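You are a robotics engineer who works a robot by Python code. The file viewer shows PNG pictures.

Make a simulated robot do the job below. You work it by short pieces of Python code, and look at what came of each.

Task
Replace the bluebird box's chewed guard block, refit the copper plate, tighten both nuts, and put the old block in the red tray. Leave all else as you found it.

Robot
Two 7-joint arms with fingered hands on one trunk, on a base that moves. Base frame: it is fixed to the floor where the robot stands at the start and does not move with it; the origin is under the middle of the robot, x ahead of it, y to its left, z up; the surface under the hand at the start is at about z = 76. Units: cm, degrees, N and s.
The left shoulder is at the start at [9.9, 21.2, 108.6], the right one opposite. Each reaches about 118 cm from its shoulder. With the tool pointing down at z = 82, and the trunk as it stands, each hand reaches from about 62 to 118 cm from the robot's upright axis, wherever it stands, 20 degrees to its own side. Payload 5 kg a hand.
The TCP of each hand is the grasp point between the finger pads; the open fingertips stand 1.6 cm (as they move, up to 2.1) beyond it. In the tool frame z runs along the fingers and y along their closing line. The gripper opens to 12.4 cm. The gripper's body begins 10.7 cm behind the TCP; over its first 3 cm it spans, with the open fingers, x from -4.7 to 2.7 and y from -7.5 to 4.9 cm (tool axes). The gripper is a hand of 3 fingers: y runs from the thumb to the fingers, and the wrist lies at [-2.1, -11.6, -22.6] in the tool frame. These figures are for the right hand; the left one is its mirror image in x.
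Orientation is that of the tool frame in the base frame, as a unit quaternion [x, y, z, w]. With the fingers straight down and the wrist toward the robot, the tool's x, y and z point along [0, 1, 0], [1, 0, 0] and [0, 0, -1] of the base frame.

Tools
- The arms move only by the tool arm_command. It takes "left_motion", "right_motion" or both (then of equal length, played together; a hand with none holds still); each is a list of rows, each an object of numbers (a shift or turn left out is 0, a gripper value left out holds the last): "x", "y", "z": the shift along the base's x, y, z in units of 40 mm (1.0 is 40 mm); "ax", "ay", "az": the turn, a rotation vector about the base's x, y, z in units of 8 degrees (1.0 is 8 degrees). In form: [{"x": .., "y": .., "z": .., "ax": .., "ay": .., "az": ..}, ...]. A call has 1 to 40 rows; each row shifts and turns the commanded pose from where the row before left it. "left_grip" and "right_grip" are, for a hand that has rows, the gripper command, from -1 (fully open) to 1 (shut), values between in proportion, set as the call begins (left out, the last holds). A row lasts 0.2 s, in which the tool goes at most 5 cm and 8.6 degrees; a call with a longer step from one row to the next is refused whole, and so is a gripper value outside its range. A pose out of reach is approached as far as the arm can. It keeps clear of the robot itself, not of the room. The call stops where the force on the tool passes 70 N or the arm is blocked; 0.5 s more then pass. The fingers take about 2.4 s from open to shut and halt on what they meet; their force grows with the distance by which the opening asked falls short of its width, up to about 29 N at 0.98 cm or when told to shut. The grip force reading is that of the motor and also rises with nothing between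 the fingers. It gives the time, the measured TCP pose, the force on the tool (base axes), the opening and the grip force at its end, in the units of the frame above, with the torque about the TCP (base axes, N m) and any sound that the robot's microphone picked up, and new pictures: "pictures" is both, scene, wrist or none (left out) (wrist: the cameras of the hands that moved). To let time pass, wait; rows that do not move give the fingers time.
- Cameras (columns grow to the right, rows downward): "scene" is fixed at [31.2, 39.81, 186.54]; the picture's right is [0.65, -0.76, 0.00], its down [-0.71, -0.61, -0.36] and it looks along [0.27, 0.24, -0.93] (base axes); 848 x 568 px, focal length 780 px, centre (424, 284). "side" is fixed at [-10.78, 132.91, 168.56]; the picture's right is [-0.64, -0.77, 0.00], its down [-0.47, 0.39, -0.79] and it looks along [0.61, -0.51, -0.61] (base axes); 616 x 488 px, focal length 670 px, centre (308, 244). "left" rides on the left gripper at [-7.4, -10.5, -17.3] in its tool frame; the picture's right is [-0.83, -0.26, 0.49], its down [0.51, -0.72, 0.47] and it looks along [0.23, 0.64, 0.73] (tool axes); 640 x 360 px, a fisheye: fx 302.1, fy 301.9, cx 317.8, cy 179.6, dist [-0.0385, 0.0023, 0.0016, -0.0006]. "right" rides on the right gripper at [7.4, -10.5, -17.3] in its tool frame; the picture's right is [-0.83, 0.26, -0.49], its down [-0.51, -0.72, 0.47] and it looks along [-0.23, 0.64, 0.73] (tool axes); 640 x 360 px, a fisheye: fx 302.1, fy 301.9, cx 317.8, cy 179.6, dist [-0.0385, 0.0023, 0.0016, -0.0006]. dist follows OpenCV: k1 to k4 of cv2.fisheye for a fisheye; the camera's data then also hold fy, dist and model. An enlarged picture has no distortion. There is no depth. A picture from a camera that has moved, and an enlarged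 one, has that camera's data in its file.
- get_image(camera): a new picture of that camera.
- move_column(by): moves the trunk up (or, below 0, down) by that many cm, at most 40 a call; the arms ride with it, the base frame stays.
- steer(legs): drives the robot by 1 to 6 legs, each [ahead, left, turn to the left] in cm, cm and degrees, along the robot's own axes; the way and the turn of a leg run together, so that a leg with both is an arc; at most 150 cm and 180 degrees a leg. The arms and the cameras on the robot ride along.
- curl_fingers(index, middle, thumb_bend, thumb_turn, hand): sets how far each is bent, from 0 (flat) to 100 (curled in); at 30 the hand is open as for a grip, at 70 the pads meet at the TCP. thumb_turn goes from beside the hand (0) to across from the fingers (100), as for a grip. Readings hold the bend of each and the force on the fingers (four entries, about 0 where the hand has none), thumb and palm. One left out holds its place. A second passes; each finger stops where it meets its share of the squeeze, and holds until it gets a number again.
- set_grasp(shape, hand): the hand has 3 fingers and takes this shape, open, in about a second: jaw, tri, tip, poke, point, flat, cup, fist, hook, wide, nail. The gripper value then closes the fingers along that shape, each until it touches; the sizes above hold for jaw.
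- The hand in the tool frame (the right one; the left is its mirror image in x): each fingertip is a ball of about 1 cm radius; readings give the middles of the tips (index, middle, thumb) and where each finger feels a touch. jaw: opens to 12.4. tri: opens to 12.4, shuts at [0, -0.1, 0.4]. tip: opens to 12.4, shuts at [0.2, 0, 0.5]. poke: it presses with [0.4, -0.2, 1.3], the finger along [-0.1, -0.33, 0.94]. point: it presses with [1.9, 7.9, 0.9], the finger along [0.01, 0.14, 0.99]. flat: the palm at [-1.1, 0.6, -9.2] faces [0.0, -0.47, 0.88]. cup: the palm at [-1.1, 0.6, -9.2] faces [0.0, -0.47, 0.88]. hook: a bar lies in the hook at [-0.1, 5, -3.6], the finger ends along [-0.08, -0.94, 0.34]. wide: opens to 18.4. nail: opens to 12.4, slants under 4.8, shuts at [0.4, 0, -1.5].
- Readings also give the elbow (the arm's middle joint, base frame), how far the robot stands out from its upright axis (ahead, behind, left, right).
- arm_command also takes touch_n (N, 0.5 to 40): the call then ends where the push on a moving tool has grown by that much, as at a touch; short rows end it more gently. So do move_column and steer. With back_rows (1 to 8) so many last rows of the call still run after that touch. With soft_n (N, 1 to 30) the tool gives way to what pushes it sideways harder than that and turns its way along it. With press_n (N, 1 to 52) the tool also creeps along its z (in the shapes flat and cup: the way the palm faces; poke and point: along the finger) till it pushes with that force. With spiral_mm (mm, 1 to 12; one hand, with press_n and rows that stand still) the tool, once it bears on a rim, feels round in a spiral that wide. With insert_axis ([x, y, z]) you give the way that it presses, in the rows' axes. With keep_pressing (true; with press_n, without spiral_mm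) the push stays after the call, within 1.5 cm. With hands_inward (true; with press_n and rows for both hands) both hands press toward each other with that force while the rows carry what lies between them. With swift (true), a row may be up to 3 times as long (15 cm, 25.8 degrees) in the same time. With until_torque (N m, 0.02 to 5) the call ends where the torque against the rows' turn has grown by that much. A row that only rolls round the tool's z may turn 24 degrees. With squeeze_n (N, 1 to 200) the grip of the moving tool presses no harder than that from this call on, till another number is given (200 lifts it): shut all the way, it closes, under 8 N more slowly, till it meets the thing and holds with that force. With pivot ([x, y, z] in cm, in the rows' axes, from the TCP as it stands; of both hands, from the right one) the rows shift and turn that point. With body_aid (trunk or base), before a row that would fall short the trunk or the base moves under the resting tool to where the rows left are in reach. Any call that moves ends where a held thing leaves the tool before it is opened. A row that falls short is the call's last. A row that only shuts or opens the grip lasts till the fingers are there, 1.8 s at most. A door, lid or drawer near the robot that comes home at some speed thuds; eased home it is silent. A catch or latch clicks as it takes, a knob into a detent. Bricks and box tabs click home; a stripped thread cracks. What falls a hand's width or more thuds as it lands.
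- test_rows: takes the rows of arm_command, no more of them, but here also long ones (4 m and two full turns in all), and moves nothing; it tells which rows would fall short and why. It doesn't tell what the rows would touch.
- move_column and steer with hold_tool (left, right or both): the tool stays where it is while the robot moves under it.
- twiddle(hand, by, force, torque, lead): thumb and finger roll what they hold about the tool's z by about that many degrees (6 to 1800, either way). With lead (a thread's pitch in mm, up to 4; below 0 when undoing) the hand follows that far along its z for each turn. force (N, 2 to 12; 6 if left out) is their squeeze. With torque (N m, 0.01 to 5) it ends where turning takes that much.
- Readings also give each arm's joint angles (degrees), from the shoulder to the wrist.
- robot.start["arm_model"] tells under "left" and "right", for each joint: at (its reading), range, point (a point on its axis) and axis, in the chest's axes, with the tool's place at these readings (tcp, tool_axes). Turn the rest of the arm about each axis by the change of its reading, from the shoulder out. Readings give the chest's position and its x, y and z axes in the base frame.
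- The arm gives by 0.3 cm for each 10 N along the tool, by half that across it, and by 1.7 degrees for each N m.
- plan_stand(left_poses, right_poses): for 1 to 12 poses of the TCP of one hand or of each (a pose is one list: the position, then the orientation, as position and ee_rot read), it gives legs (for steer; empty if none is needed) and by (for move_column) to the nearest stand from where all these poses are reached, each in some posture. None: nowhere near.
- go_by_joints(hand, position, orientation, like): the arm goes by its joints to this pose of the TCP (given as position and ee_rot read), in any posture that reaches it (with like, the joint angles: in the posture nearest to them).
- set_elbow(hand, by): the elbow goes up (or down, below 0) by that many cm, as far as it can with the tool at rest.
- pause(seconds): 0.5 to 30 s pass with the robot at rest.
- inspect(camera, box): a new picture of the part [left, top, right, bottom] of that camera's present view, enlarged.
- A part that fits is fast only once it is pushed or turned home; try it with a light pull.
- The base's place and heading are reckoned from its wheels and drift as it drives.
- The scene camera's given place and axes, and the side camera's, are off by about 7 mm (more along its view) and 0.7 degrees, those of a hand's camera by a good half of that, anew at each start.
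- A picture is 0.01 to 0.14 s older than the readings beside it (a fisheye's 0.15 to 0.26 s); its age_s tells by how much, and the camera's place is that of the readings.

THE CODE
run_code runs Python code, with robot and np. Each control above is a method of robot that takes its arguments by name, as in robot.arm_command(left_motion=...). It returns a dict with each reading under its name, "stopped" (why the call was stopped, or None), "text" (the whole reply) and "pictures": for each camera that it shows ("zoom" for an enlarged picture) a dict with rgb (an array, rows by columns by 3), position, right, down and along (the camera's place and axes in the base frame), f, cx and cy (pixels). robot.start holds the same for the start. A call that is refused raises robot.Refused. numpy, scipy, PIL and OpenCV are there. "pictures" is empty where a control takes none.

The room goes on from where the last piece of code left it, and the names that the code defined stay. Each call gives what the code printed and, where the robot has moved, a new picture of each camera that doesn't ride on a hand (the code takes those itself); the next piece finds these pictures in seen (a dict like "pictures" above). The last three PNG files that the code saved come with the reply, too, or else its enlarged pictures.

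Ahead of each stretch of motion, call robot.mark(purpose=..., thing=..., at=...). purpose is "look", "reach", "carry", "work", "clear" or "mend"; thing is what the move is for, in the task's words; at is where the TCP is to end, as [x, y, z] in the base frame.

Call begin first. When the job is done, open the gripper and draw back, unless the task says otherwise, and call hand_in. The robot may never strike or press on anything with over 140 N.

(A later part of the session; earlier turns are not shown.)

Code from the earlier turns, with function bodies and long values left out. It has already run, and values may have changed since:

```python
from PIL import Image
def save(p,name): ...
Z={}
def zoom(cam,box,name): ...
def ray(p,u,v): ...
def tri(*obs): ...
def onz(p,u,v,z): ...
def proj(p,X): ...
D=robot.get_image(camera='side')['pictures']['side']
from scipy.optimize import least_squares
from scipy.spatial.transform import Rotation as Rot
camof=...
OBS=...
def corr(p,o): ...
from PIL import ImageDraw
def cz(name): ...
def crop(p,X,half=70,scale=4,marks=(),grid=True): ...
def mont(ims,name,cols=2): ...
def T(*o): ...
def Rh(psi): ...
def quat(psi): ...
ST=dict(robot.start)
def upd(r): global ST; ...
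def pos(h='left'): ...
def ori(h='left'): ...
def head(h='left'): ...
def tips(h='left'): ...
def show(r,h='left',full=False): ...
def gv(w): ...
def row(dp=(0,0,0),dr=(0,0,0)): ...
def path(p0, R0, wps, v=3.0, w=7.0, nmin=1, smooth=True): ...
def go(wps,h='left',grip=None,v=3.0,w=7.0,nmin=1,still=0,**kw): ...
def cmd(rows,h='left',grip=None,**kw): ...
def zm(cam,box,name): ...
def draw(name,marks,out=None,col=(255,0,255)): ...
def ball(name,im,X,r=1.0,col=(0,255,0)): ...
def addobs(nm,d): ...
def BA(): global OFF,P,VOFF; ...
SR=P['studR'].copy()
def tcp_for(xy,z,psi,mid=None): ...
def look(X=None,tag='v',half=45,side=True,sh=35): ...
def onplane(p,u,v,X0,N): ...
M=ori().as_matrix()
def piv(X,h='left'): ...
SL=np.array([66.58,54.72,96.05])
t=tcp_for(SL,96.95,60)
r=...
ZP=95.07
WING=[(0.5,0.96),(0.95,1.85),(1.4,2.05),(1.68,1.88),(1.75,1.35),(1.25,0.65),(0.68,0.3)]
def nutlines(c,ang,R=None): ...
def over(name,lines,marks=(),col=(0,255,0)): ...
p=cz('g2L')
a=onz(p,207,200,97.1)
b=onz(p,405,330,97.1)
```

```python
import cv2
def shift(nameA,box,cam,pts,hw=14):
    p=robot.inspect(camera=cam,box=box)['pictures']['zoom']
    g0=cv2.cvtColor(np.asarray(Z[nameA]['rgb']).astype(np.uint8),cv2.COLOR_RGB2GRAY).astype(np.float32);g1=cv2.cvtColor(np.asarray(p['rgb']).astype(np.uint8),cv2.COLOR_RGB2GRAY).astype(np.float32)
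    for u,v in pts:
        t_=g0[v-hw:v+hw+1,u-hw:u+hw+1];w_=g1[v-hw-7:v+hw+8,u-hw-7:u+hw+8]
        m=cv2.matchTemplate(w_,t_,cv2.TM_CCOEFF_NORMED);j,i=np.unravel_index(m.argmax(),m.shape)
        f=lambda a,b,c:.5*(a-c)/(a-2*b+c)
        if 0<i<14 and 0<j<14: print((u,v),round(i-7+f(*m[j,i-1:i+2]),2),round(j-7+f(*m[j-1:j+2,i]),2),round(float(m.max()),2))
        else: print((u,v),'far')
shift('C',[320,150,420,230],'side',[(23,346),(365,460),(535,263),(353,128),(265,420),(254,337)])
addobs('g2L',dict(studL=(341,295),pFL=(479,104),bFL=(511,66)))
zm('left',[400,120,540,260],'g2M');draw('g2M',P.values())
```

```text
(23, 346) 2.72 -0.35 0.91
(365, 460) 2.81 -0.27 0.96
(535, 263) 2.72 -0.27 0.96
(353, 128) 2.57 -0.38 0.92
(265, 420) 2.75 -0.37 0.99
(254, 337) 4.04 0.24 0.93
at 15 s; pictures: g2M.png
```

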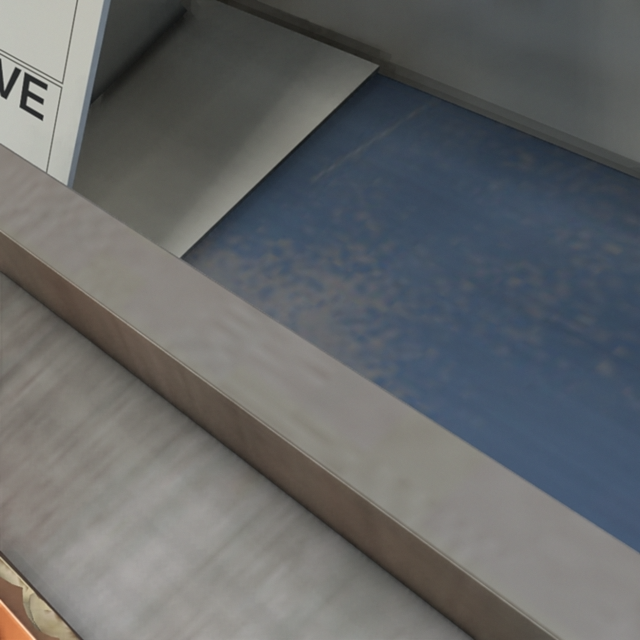

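```python
print('side');shift('box',[290,140,470,310],'side',[(247,391),(481,391),(416,281),(146,191),(306,245),(490,184),(104,157),(160,55)],hw=10)
print('scene');shift('box2',[400,200,680,480],'scene',[(302,510),(444,461),(652,322),(647,470),(414,537),(239,380)],hw=10)
print(ST['robot x, y, heading'])
```

```text
side
(247, 391) 0.01 -0.01 0.96
(481, 391) 0.1 0.07 0.92
(416, 281) 1.34 -0.1 0.96
(146, 191) 1.25 -0.12 0.95
(306, 245) 1.33 -0.09 0.96
(490, 184) 1.31 -0.16 0.96
(104, 157) 1.13 -0.09 0.98
(160, 55) -0.02 -0.01 0.99
scene
(302, 510) 0.03 0.01 0.86
(444, 461) 0.74 1.25 0.93
(652, 322) 0.02 -0.01 1.0
(647, 470) 0.02 -0.02 1.0
(414, 537) 0.75 0.96 0.97
(239, 380) far
[-0.2, 0.0, 0.2]
at 15 s; pictures: 055_zoom.png, 056_zoom.png
```

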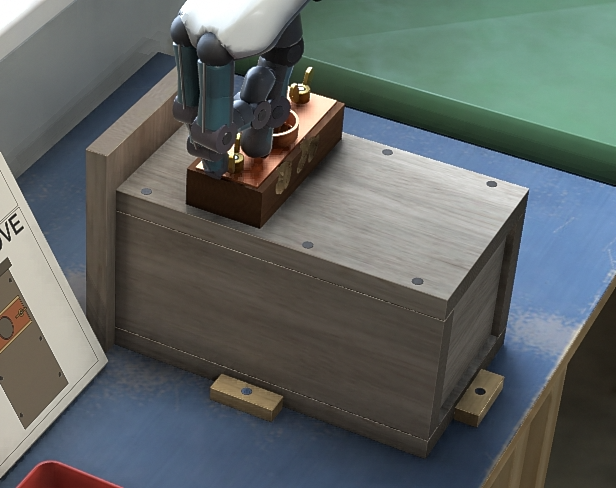

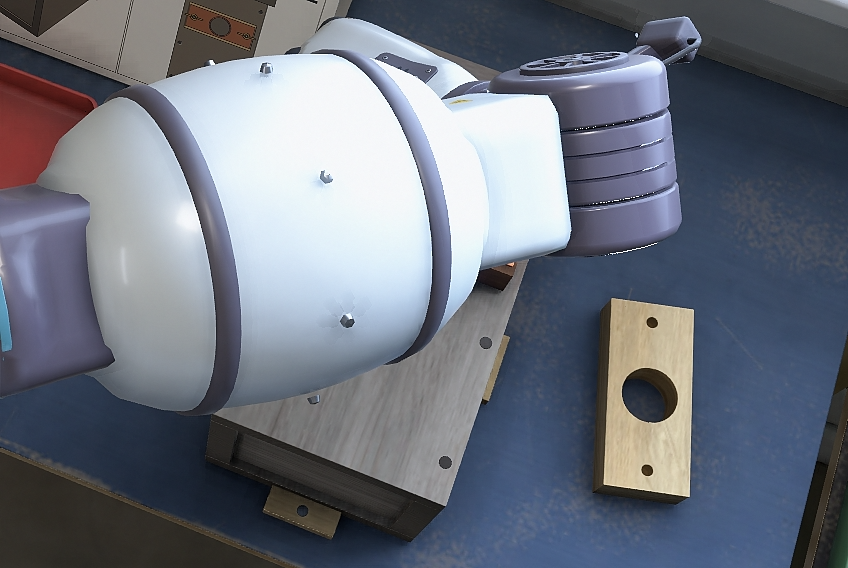

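```python
BOXS=np.array([-0.035,-0.08,0])
for k in OBS: OBS[k]=[o for o in OBS[k] if o[0]!='g2L']
Z['g2Ls']={**Z['g2L'],'position':Z['g2L']['position']-BOXS};camof['g2Ls']='left'
addobs('g2Ls',dict(studL=(341,295),pFL=(479,104),bFL=(511,66)))
BA()
for k in('studL','studR','pNL','pNR','bNL','bNLb','nailL2','nbHF','nbHN','nbNLb'): print(k,P[k])
SL=P['studL']+BOXS;SR=P['studR']+BOXS
def polar(c,rho,az,z): return np.array([c[0]+rho*np.cos(np.radians(az)),c[1]+rho*np.sin(np.radians(az)),z])
IDX=np.array([-0.2,3.2,0])
t=tcp_for(polar(SL,1.65,60,0),98.8,19,IDX)
robot.mark(purpose='work',thing='left wing nut',at=list(t))
r=go([(pos()+[0,0,2.0],86),(t+[0,0,.2],19)],v=1.5,w=8)
r=cmd([row(dp=(0,0,-.05))]*4,grip=gv(4.3))
print(r['left_fingertips'])
look(X=SL,tag='g3')
```

```text
rms 0.5296531179659245 sd studL [0.06 0.05 0.08]
scene [ 0.27  0.4  -0.07  0.53  1.02 -0.29]
side [0.28 0.38 0.11 0.12 0.43 0.16]
left [ 0.03  0.18  0.75 -0.23  0.06  0.08]
right [ 0.1  -0.28 -0.14  0.04  0.06  0.33]
view offs [[-0.   -0.01 -0.01  0.03  0.01  0.04]
 [ 0.02  0.01  0.01 -0.07  0.03 -0.04]
 [-0.01 -0.    0.    0.   -0.03  0.01]
 [ 0.   -0.01 -0.    0.01  0.01  0.05]]
studL [66.6  54.71 95.97]
studR [69.97 44.89 96.  ]
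pNL [64.03 55.06 94.97]
pNR [68.13 43.   95.09]
bNL [63.39 55.08 94.9 ]
bNLb [63.41 55.07 91.98]
nailL2 [59.96 53.96 91.93]
nbHF [76.95 33.68 80.77]
nbHN [68.2  28.07 80.77]
nbNLb [65.49 29.7  77.88]
t 17.6 stop None pos [64.14 55.36 98.9 ] head 19.0 tilt [-0.03  0.16] F [-0.3, -0.2, 0.1] T [0.01, -0.01, 0.0] w 1.25 g 0.2 ff [0.1, 0.0, 0.0, 0.0, 0.0, 0.1]
    ["left joints allow a turn about the tool's z of: [200.0, -150.0]"]
t 19.5 stop None pos [64.34 55.44 98.71] head 19.1 tilt [-0.12  0.23] F [1.0, 0.4, -0.7] T [0.0, -0.01, 0.02] w 4.41 g 0.2 ff [0.1, 0.0, 0.0, 0.0, 0.0, 0.0]
    ["left joints allow a turn about the tool's z of: [200.0, -150.0]"]
[[-0.13, 3.14, 0.55], [1.28, -0.37, -5.7], [-0.07, -3.16, 0.45]]
at 20 s; pictures: scene, side, g3L.png, g3D.png
```

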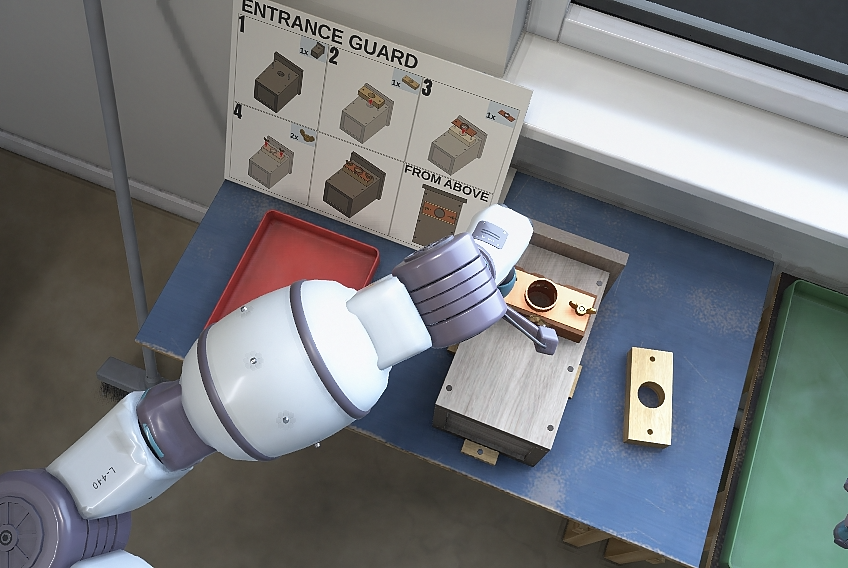

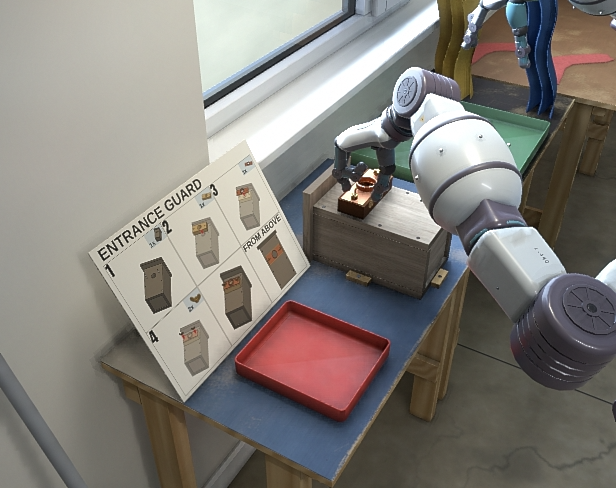

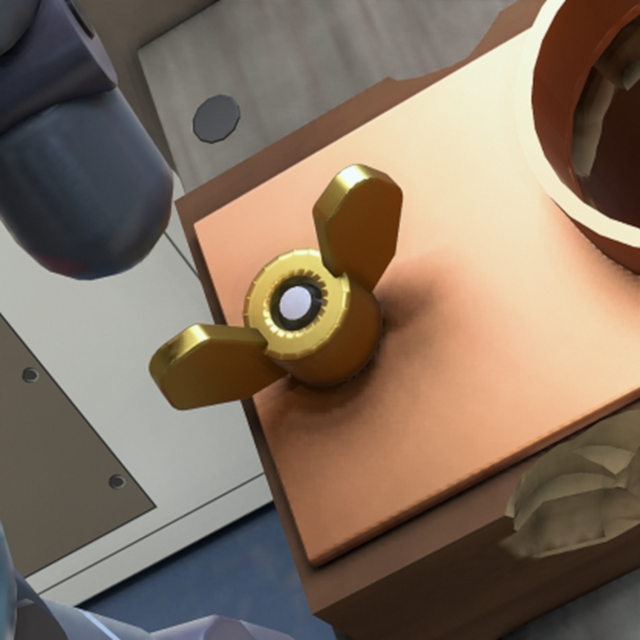

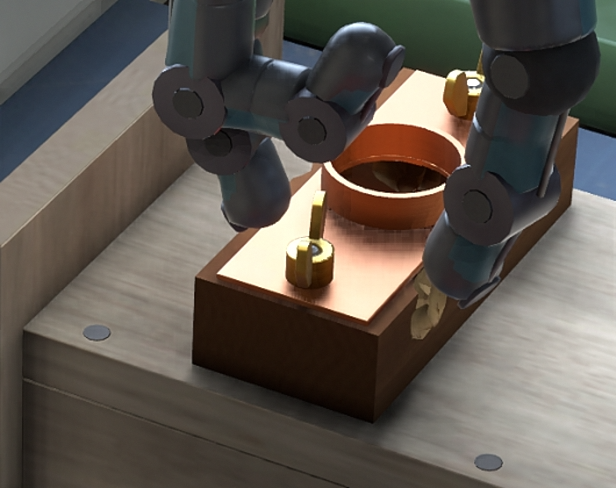

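```python
CMD={'left':[np.array([64.33,55.42,98.73]),Rot.from_matrix(Rh(19.05))],'right':[pos('right'),ori('right')]}
def integ(h,rows,r):
    if r.get('stopped'):
        CMD[h]=[pos(h),ori(h)];return
    p,R=CMD[h]
    for w_ in rows:
        p=p+4*np.array([w_.get(k,0) for k in 'xyz']);R=Rot.from_rotvec(np.radians(8*np.array([w_.get(k,0) for k in('ax','ay','az')])))*R
    CMD[h]=[p,R]
    print('    err',pos(h)-p,np.degrees((ori(h)*R.inv()).as_rotvec()))
def show(r,h='left',full=False):
    upd(r)
    print('t',r.get('t'),'stop',r.get('stopped'),'pos',pos(h),'head %.1f'%head(h),'F',r.get(h+'_wrist_force'),'mF',r.get(h+'_mean force'),'T',r.get(h+'_torque'),'w',r.get(h+'_width'),'g',r.get(h+'_grasp_force'),'ff',r.get(h+'_finger forces'),'touch',r.get(h+'_touch'))
    extra=[l for l in r['text'].split('\n') if not l.startswith(('left_','right_','t:','trunk travel','robot x','stands out','chest ','left joints allow','right joints allow'))]
    if extra: print('   ',extra)
def cmd(rows,h='left',grip=None,**kw):
    a={h+'_motion':rows}
    if grip is not None: a[h+'_grip']=grip
    r=robot.arm_command(**a,**kw); show(r,h); integ(h,rows,r); return r
def go(wps,h='left',grip=None,v=3.0,w=7.0,nmin=1,still=0,**kw):
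    return cmd(path(*CMD[h],wps,v,w,nmin)+[row()]*still,h,grip,**kw)
def through(pts,h='left'):
    p=CMD[h][0];rows=[]
    for q in pts: rows.append(row(np.array(q)-p));p=np.array(q)
    return rows
IDX=np.array([-0.13,3.14,0])
def circle(c,az0,az1,z0,z1,rho=1.65,step=24,psi=19):
    N=int(np.ceil(abs(az1-az0)/step))
    return [tcp_for(polar(c,rho,az0+(az1-az0)*k/N,0),z0+(z1-z0)*k/N,psi,IDX) for k in range(1,N+1)]
ZP=95.03
over('g3L',nutlines([*SL[:2],ZP],126),[P[k]+BOXS for k in P]).save('a.png')
pts=[tcp_for(polar(SL,1.65,60,0),98.0,19,IDX),tcp_for(polar(SL,1.65,64,0),97.3,19,IDX)]+circle(SL,64,341,97.3,97.4,step=20)
r=cmd(through(pts))
look(X=SL,tag='g4')
over('g4L',nutlines([*SL[:2],ZP],19),[P[k]+BOXS for k in P]).save('g4L.png')
over('g4D',nutlines([*SL[:2],ZP],19),[P[k]+BOXS for k in P]).save('g4D.png')
```

```text
t 23.2 stop None pos [65.03 52.92 97.48] head 18.6 F [-1.0, -1.5, -0.5] mF None T [-0.01, -0.01, -0.03] w 4.41 g 0.1 ff [1.9, 0.0, 0.0, 0.0, 0.0, 0.0] touch [[0.82, 3.38, 0.29], None, None]
    err [-0.09 -0.27  0.08] [-0.21  0.29 -0.5 ]
at 23 s; pictures: scene, side, a.png, g4L.png, g4D.png
```

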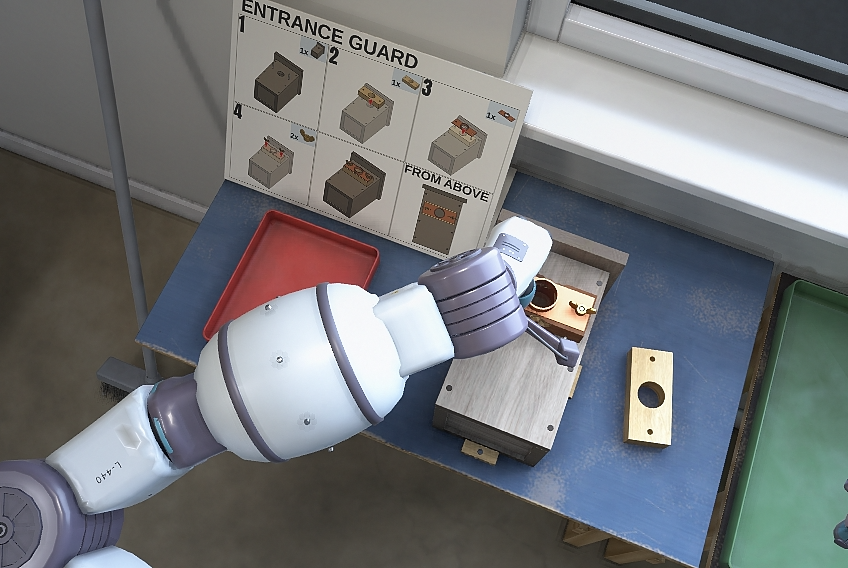

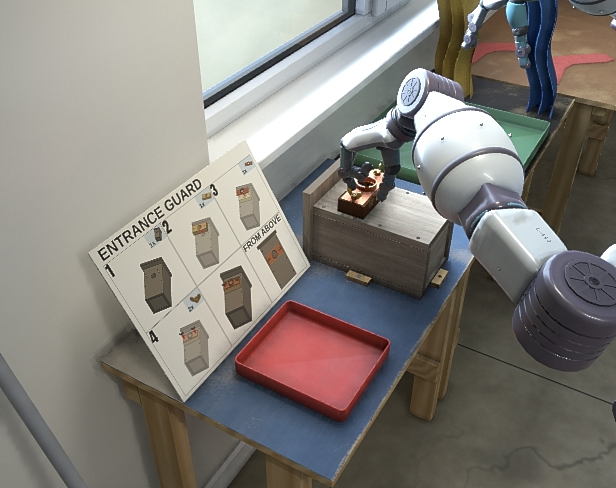

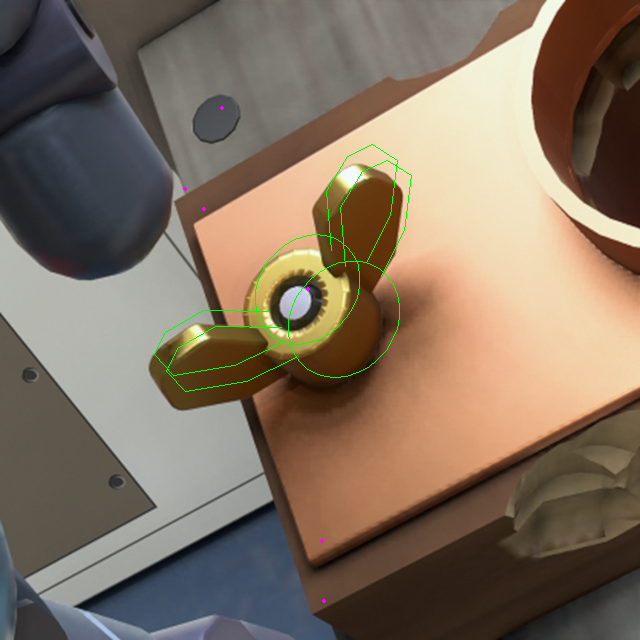

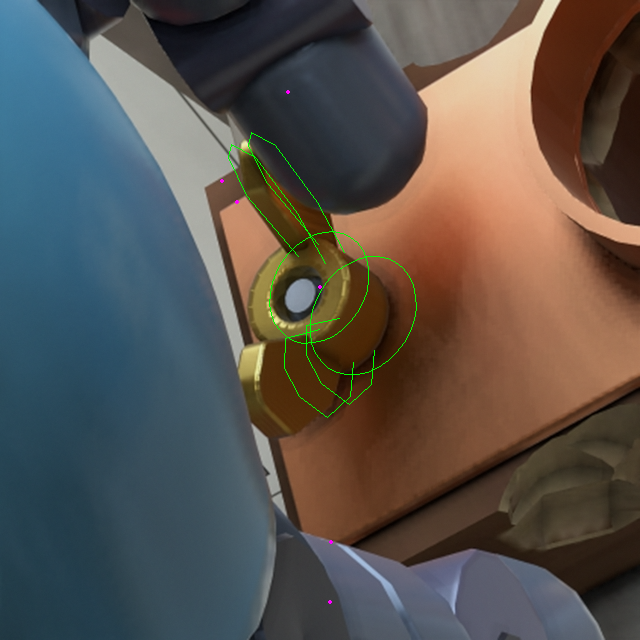

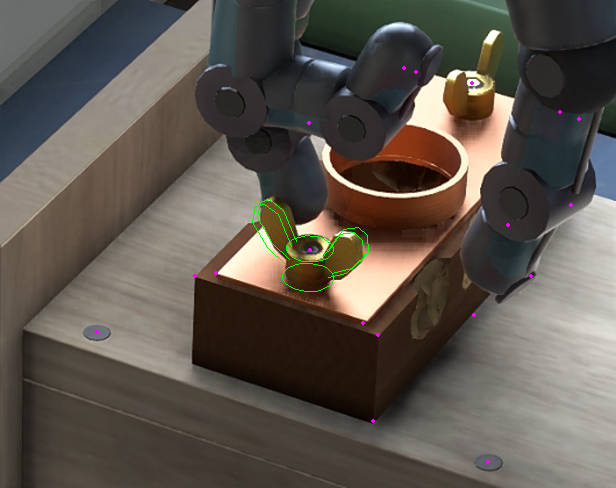

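```python
r=robot.get_image(camera='left');print(r['text'][:600]); print({k:v for k,v in r['pictures']['left'].items() if k!='rgb'})
print(Z['g4L']['position'],Z['g3L']['position'],Z['L1a']['position'])
look(X=SL,tag='g5',half=55,sh=16)
over('g5L',nutlines([*SL[:2],ZP],5),[P[k]+BOXS for k in P]).save('g5L.png')
over('g5D',nutlines([*SL[:2],ZP],5),[P[k]+BOXS for k in P]).save('g5D.png')
zm('left',[400,140,520,280],'g5M');draw('g5M',[P[k]+BOXS for k in P])
```

```text
taken
{'position': array([ 57.56,  42.67, 114.66]), 'right': array([ 0.01, -0.87, -0.49]), 'down': array([-0.85,  0.25, -0.47]), 'along': array([ 0.53,  0.42, -0.74]), 'f': 302.1, 'cx': 317.8, 'cy': 179.6, 'fy': 301.9, 'dist': array([-0.04,  0.  ,  0.  , -0.  ]), 'model': 'fisheye', 'age_s': 0.235}
[ 57.56  42.67 114.66] [ 56.83  44.96 115.89] [ 58.93  44.14 117.76]
at 23 s; pictures: g5L.png, g5D.png, g5M.png
```

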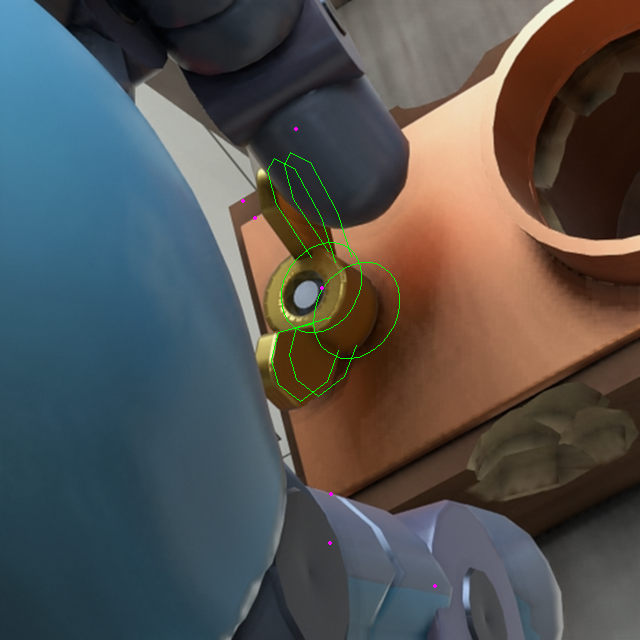

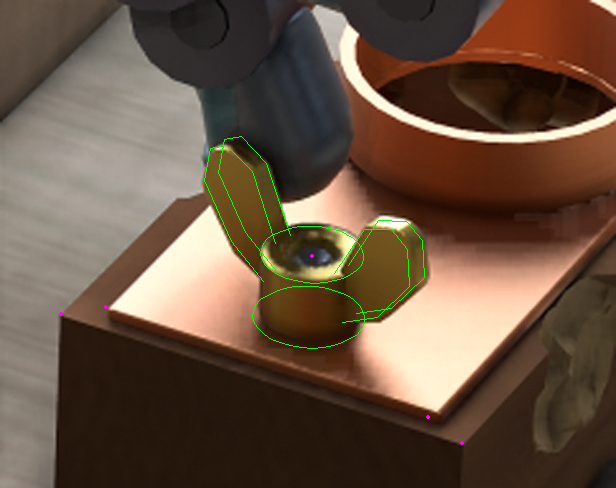

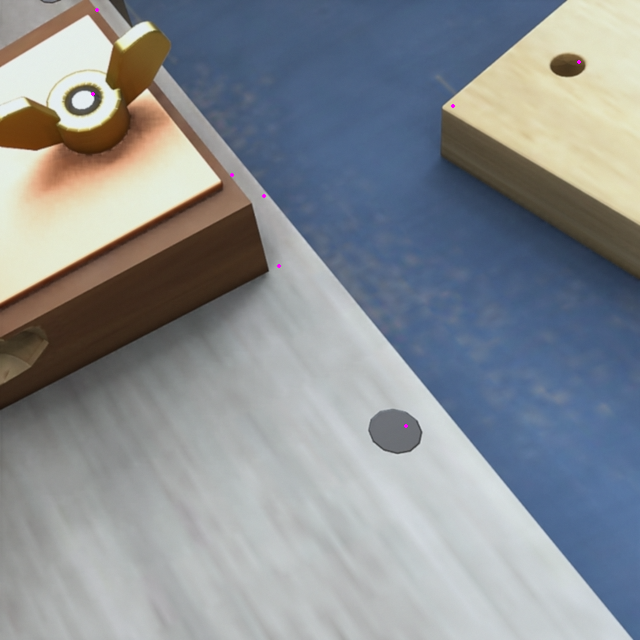

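```python
NB_L=[320+211/5.5*1.0,0]
q=proj(corr(D,OFF['side']),SL+[0,0,.5]);BOXL=[int(q[0])-20,int(q[1])-16,int(q[0])+20,int(q[1])+16]
zm('side',BOXL,'n0')
r=cmd(through(circle(SL,341,341+1080,97.35,97.6,rho=1.7,step=30))+[row()])
zm('side',BOXL,'n1')
mont([over('n0',nutlines([*SL[:2],ZP+.07],5)),over('n1',nutlines([*SL[:2],ZP+.37],10))],'a.png')
look(X=SL,tag='g6',side=False)
```

```text
t 31.1 stop None pos [65.02 53.02 97.78] head 18.6 F [-0.8, -1.2, -0.4] mF None T [-0.02, 0.06, -0.05] w 4.25 g 0.0 ff [1.8, 0.0, 0.0, 0.0, 0.0, 0.0] touch [[0.74, 3.42, 0.49], None, None]
    err [-0.14 -0.16  0.18] [-0.25  0.04 -0.5 ]
at 31 s; pictures: scene, side, n1.png, a.png, g6L.png
```

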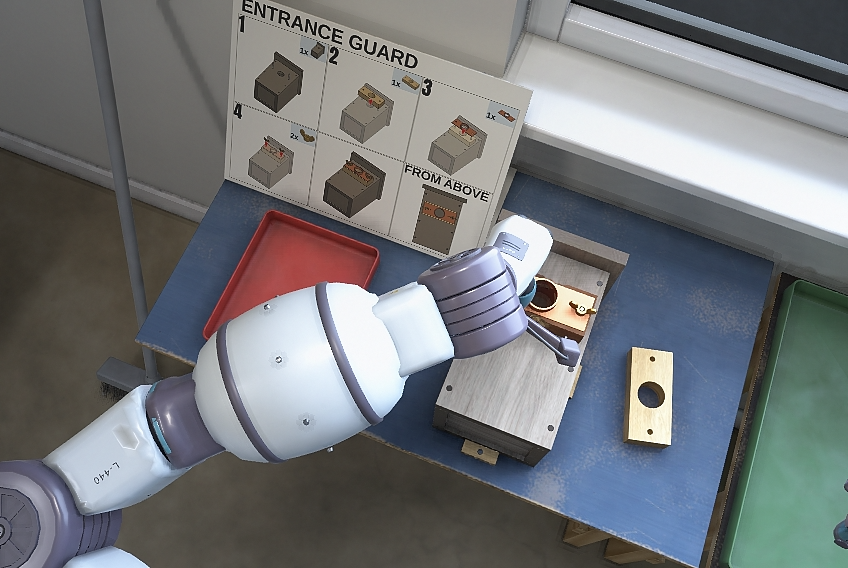

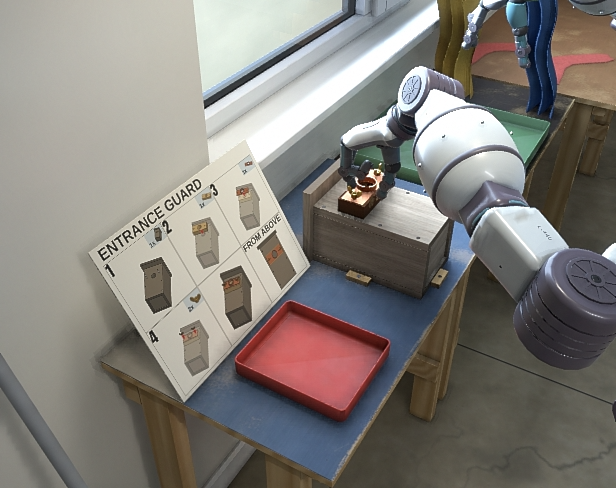

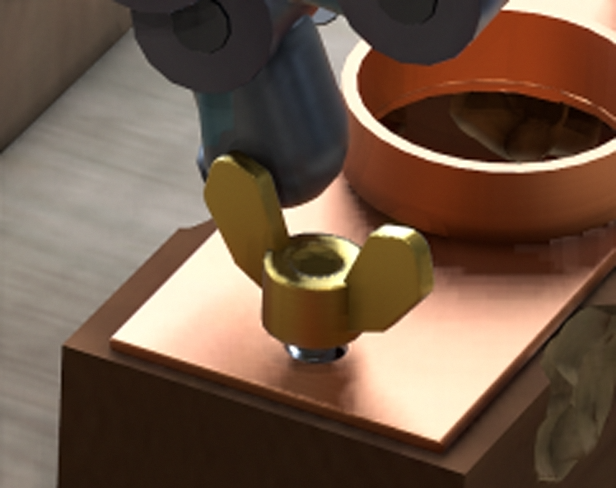

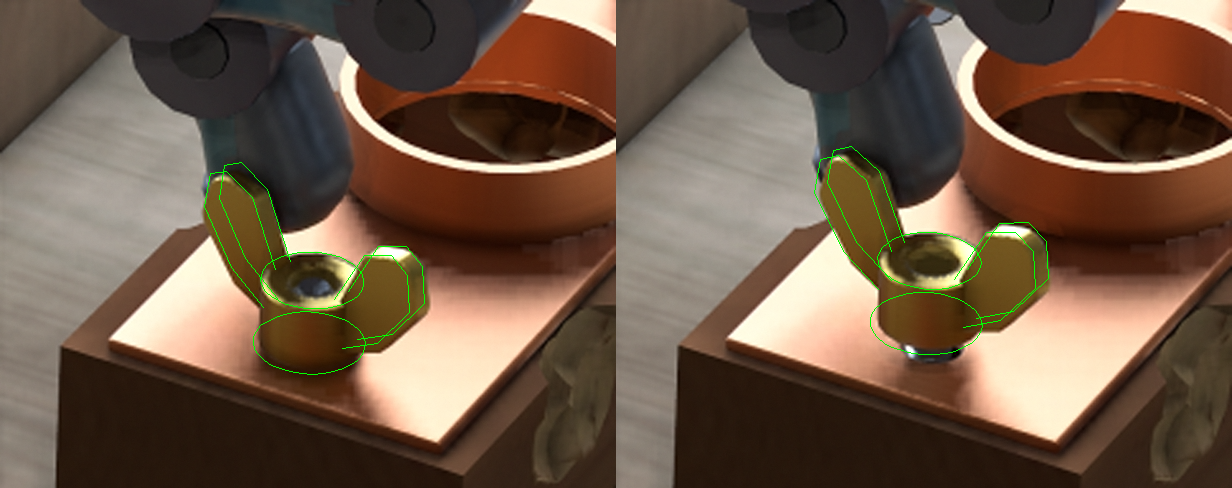

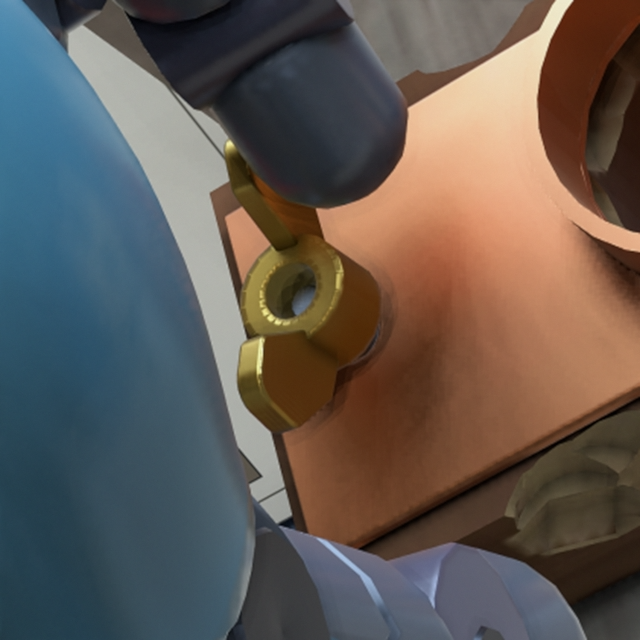

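```python
r=cmd(through(circle(SL,341,341+720+283,97.6,97.85,rho=1.7,step=30))+[row()])
zm('side',BOXL,'n2')
over('n2',nutlines([*SL[:2],ZP+.65],109)).save('a.png')
look(X=SL,tag='g6',side=False)
shift('C',[320,150,420,230],'side',[(23,346),(365,460),(535,263),(353,128),(265,420)])
```

```text
t 38.3 stop None pos [63.21 51.84 98.11] head 18.8 F [0.0, -0.4, 0.8] mF None T [-0.01, -0.03, 0.0] w 4.32 g 0.0 ff [0.1, 0.1, 0.0, 0.0, 0.0, 0.0] touch None
    err [-0.17 -0.2   0.26] [-0.12  0.23 -0.25]
(23, 346) 3.25 -0.88 0.97
(365, 460) 3.34 -0.84 0.95
(535, 263) 3.0 -0.68 0.97
(353, 128) -4.81 6.05 0.28
(265, 420) 3.5 -0.87 0.98
at 39 s; pictures: scene, side, n2.png, a.png, g6L.png
```

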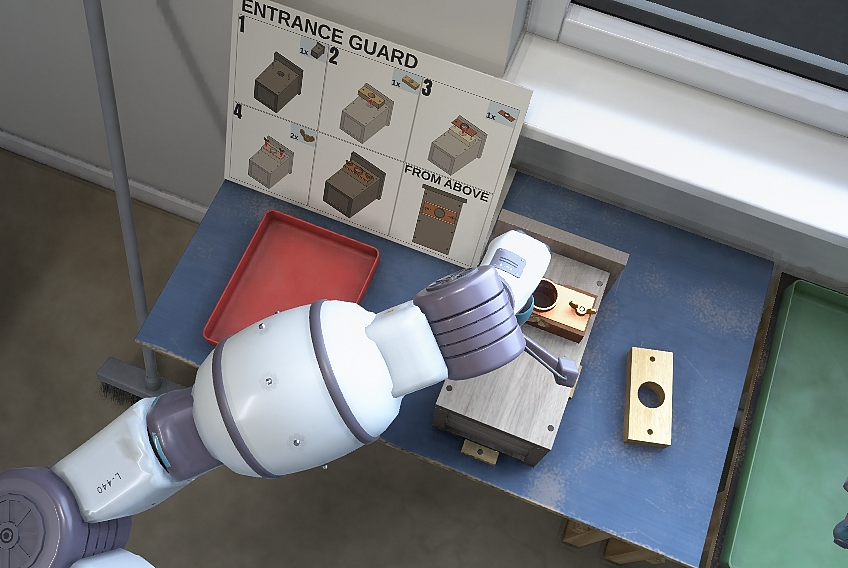

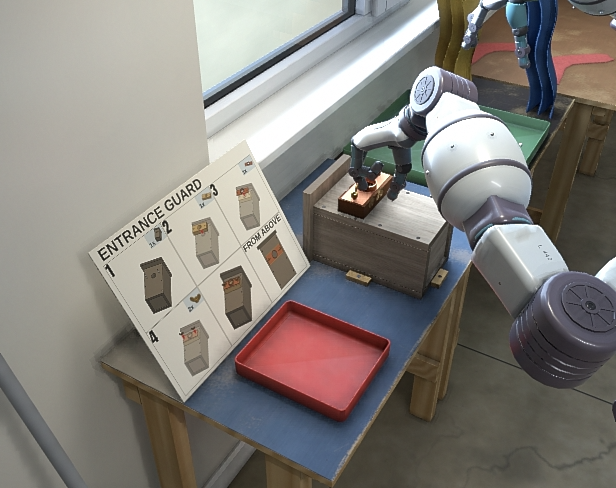

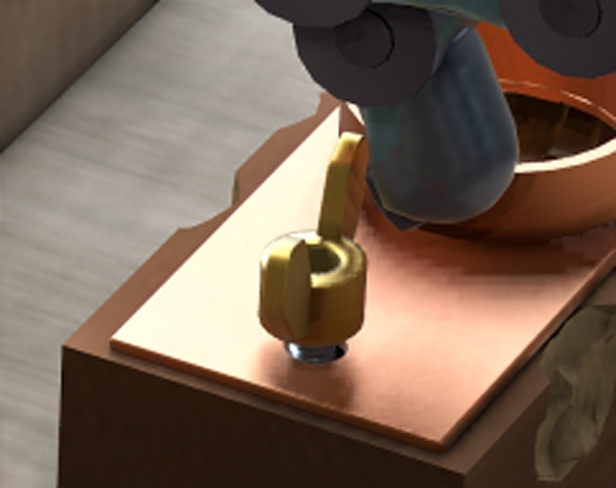

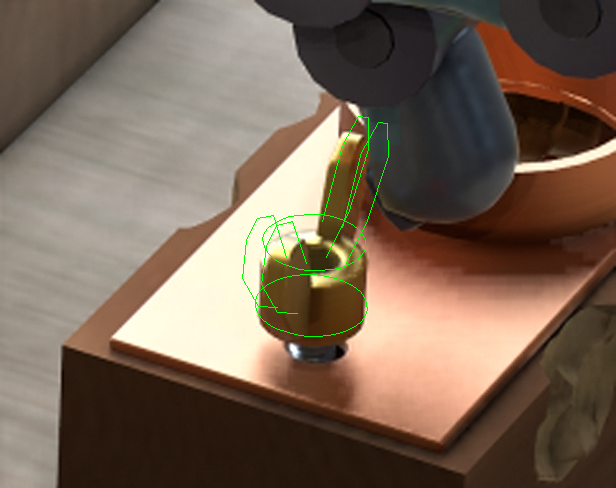

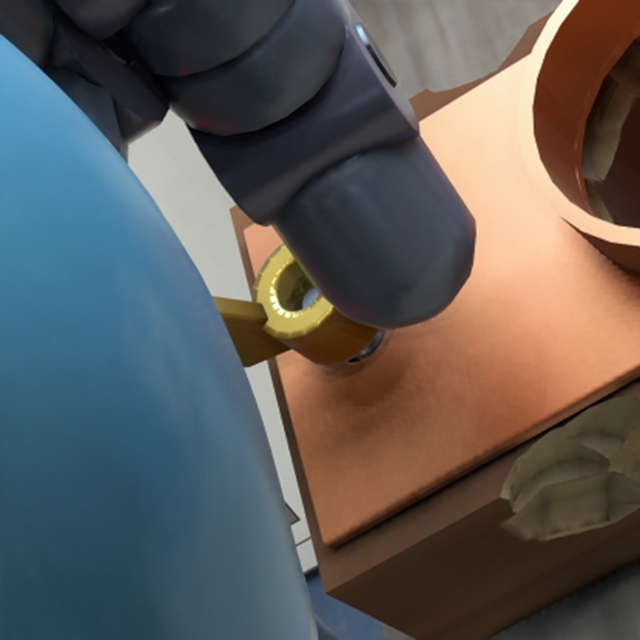

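```python
def resync(h='left',f=1.0):
    CMD[h][0]=CMD[h][0]+f*(pos(h)-CMD[h][0])
CMD['left'][0]=CMD['left'][0]+np.array([-0.12,-0.15,0.2])
robot.mark(purpose='reach',thing='left wing nut',at=[SL[0],SL[1],97.5])
MID=np.array([-0.1,0,0])
pts=circle(SL,264,338,97.9,97.6,rho=1.7,step=10)
pts+=[tcp_for(polar(SL,2.2,334,0),97.6,19,IDX),tcp_for(polar(SL,2.9,342,0),97.55,19,IDX),tcp_for(polar(SL,3.14,0,0),97.5,19,IDX),tcp_for(SL,97.5,19)]
r=cmd(through(pts)+[row()]*2)
look(X=SL+[0,0,.5],tag='g7',half=50,sh=20)
over('g7L',nutlines([*SL[:2],ZP+.42],19),[P[k]+BOXS for k in P]).save('g7L.png')
over('g7D',nutlines([*SL[:2],ZP+.42],19),[P[k]+BOXS for k in P]).save('g7D.png')
```

```text
t 41.8 stop None pos [66.44 54.78 97.4 ] head 18.8 F [-0.9, 0.6, 0.1] mF [-0.18, 0.26, -0.18] T [0.01, 0.02, 0.04] w 4.32 g 0.1 ff [0.1, 0.1, 0.0, 0.0, 0.1, 0.1] touch None
    err [-0.09  0.06 -0.1 ] [-0.25  0.04 -0.25]
at 42 s; pictures: scene, side, g7L.png, g7D.png
```

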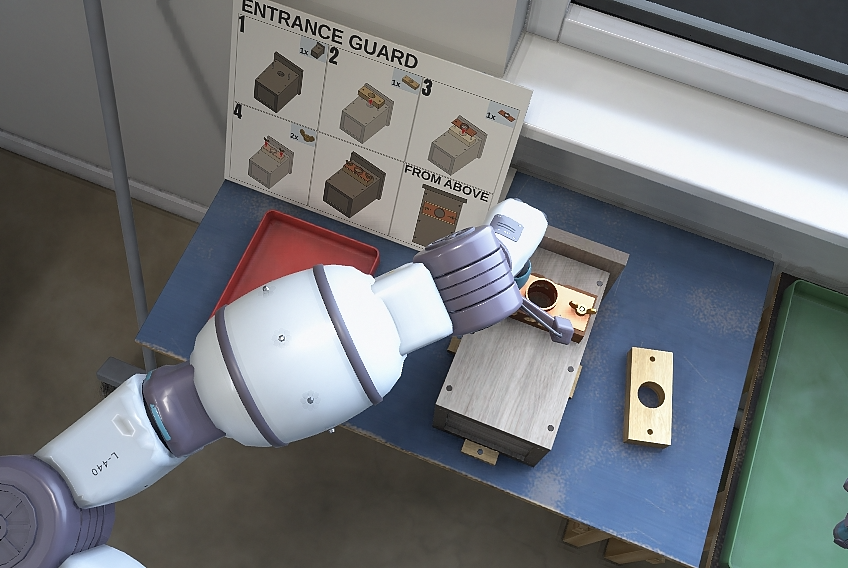

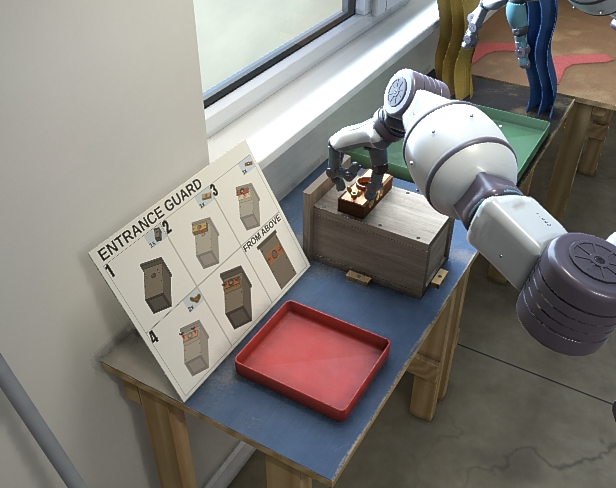

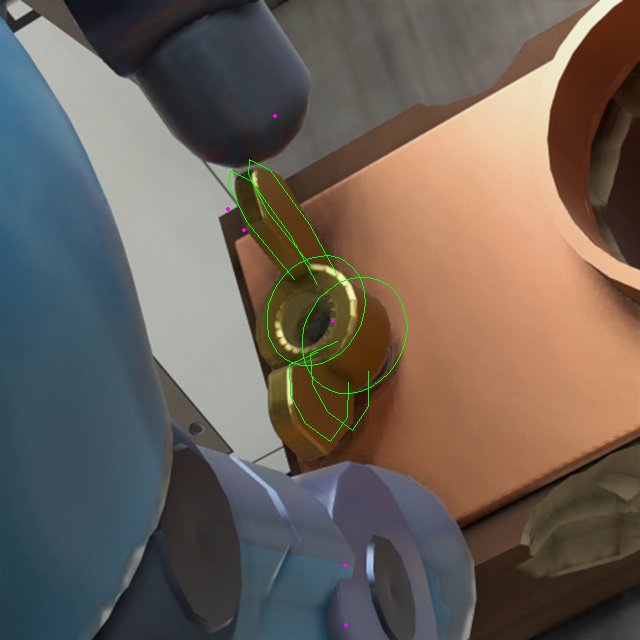

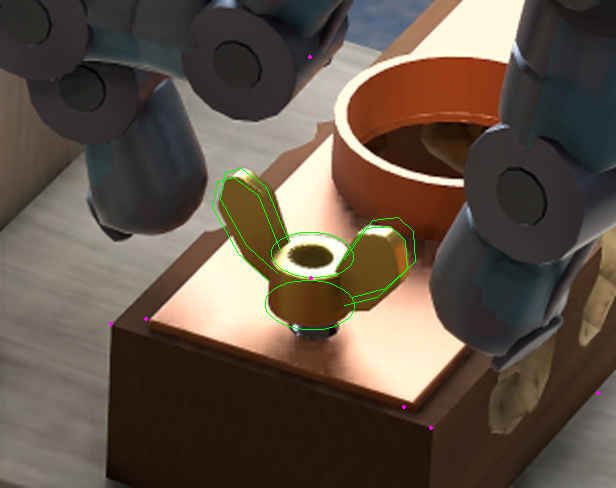

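```python
def tool(X,h='left'): return ori(h).inv().apply(np.array(X)-pos(h))
p=cz('g7L')
hub=onz(p,305,321,ZP+.4+.94);a=onz(p,254,172,ZP+.4+2.03);b=onz(p,281,373,ZP+.4+2.03)
print(hub,tool(hub),tool(a),tool(b),np.degrees(np.arctan2(*(a-b)[1::-1])))
print('corner',onz(p,219,217,P['bFL'][2]),P['bFL']+BOXS)
print(ST['left_fingertips'])
p=cz('g7D');im=over('g7D',[])
for t_ in tips(): ball('g7D',im,t_)
im.save('a.png')
im=over('g7L',[])
for t_ in tips(): ball('g7L',im,t_)
im.save('b.png')
def fitnut(obs,x0):
    # obs: (view, model point, u, v)
    def res(x):
        R=Rot.from_euler('z',x[3],degrees=True)
        return np.concatenate([proj(cz(nm),R.apply(m)+x[:3])-[u,v] for nm,m,u,v in obs])
    s=least_squares(res,x0);return s.x,s.fun
```

```text
[66.47 54.79 96.37] [0.   0.03 1.03] [-0.37  1.47 -0.06] [ 0.   -1.01 -0.06] 10.141331445372249
corner [68.74 57.   94.89] [68.83 56.87 94.89]
[[-0.13, 3.14, 0.53], [1.28, -0.37, -5.7], [-0.07, -3.16, 0.45]]
at 42 s; pictures: a.png, b.png
```

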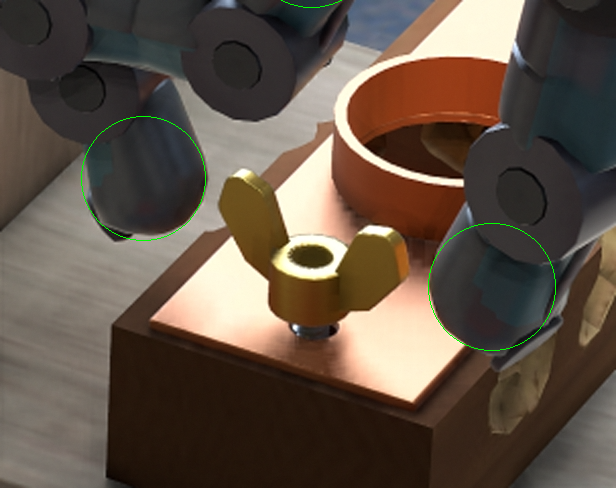

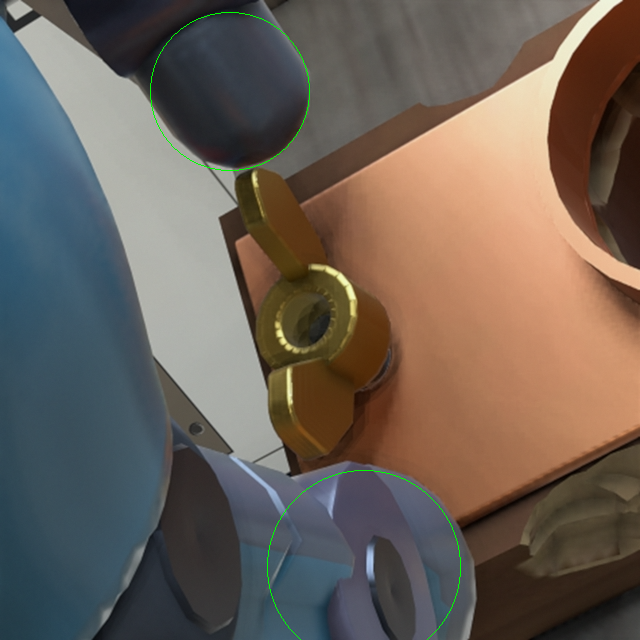

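```python
c=CMD['left'][0]+Rh(19)@np.array([0.06,0,0])+[0,0,.08]
r=go([(c,10.3)],nmin=2)
r=cmd([row()]*2,grip=1,squeeze_n=7)
print(r['left_fingertips'])
look(X=SL+[0,0,.5],tag='g8',half=50,sh=20)
```

```text
t 42.6 stop None pos [66.54 54.87 97.6 ] head 10.0 F [0.3, -0.1, 0.3] mF None T [-0.03, 0.0, 0.0] w 4.32 g 0.1 ff [0.0, 0.0, 0.0, 0.0, 0.0, 0.1] touch None
    err [0.03 0.09 0.02] [ 0.    0.   -0.32]
t 43.9 stop None pos [66.53 54.84 97.6 ] head 10.1 F [-0.7, 1.5, 0.0] mF [0.01, 0.12, 0.17] T [-0.01, -0.02, -0.02] w 3.16 g 6.9 ff [6.3, 0.0, 0.1, 0.0, 6.4, 0.0] touch [[-0.14, 1.82, 0.6], None, [-0.04, -1.74, 0.55]]
    err [0.02 0.06 0.02] [ 0.    0.   -0.23]
[[-0.08, 2.48, 0.46], [1.36, -0.48, -6.25], [-0.04, -2.46, 0.28]]
at 44 s; pictures: scene, side, g8L.png, g8D.png
```

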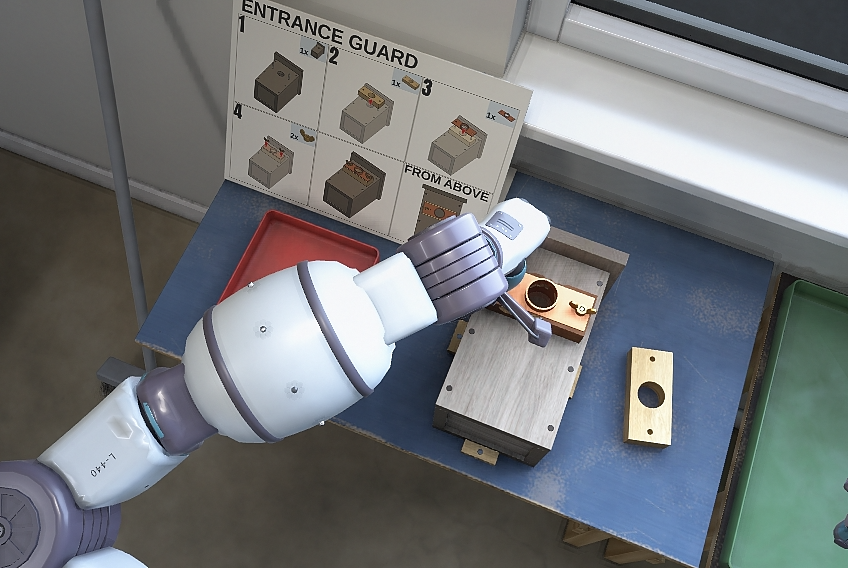

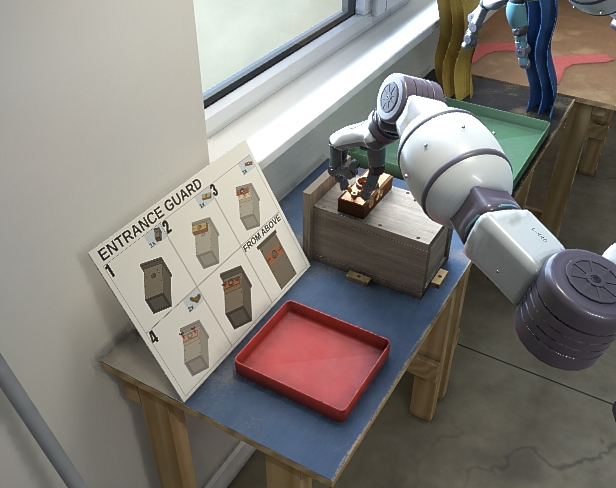

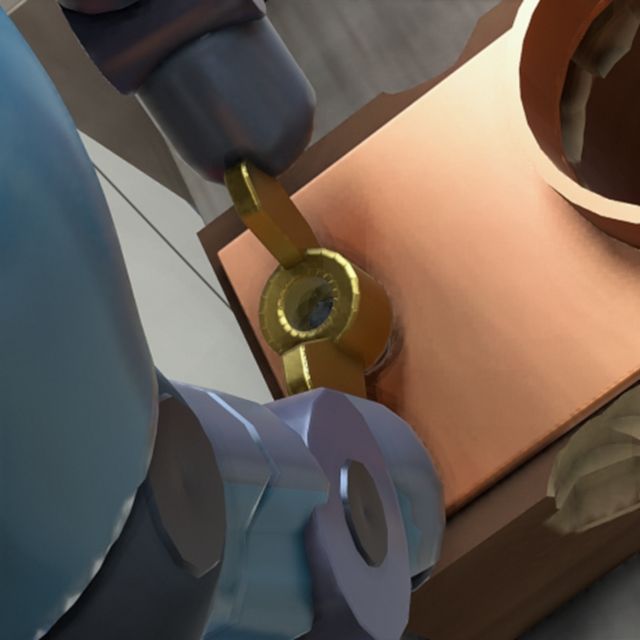

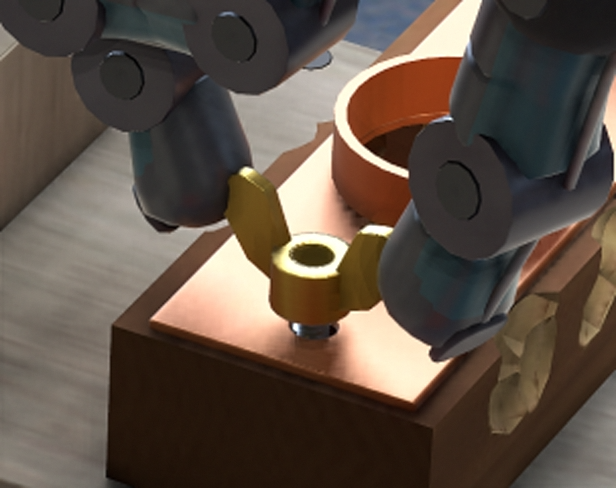

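```python
O=(SL+SR)/2;U=np.array([np.cos(np.radians(19)),np.sin(np.radians(19)),0]);V=np.array([-U[1],U[0],0])
def bx(u,v,z): return np.array([O[0],O[1],0])+u*U+v*V+[0,0,z]
ZB=91.93
GRIPL=dict(pos=pos().copy(),cmd=CMD['left'][0].copy(),head=head(),pic='g8L')
PARKL=bx(-8.5,4.4,ZB+2.17)
robot.mark(purpose='carry',thing='left wing nut',at=list(PARKL))
r=cmd([row(dp=(0,0,.3))]*2+[row(dp=(0,0,.5))]*2,touch_n=3)
if not r['stopped']:
    look(X=pos()+[0,0,-1.2],tag='g9',half=50,sh=25)
    r=go([(bx(-6,4.6,99.0),17),(PARKL+[0,0,2],19),(PARKL+[0,0,.6],19)],v=2.2)
    look(X=pos()+[0,0,-1.2],tag='g10',half=50,sh=25)
```

```text
t 45.0 stop None pos [66.6  54.83 99.22] head 10.1 F [-0.2, -0.7, -0.5] mF None T [0.0, 0.0, -0.01] w 3.19 g 6.9 ff [6.2, 0.0, 0.0, 0.0, 6.3, 0.0] touch [[-0.24, 1.82, 0.65], None, [0.01, -1.72, 0.66]]
    err [0.09 0.05 0.04] [ 0.    0.   -0.23]
t 46.9 stop None pos [58.8  51.17 94.59] head 18.4 F [-0.6, 0.4, -1.2] mF None T [0.01, -0.02, 0.01] w 3.19 g 6.7 ff [6.1, 0.1, 0.1, 0.0, 6.1, 0.0] touch [[-0.21, 1.8, 0.7], None, [-0.01, -1.64, 0.59]]
    err [ 0.02  0.06 -0.11] [-0.03  0.16 -0.61]
at 47 s; pictures: scene, side, g9D.png, g10L.png, g10D.png
```

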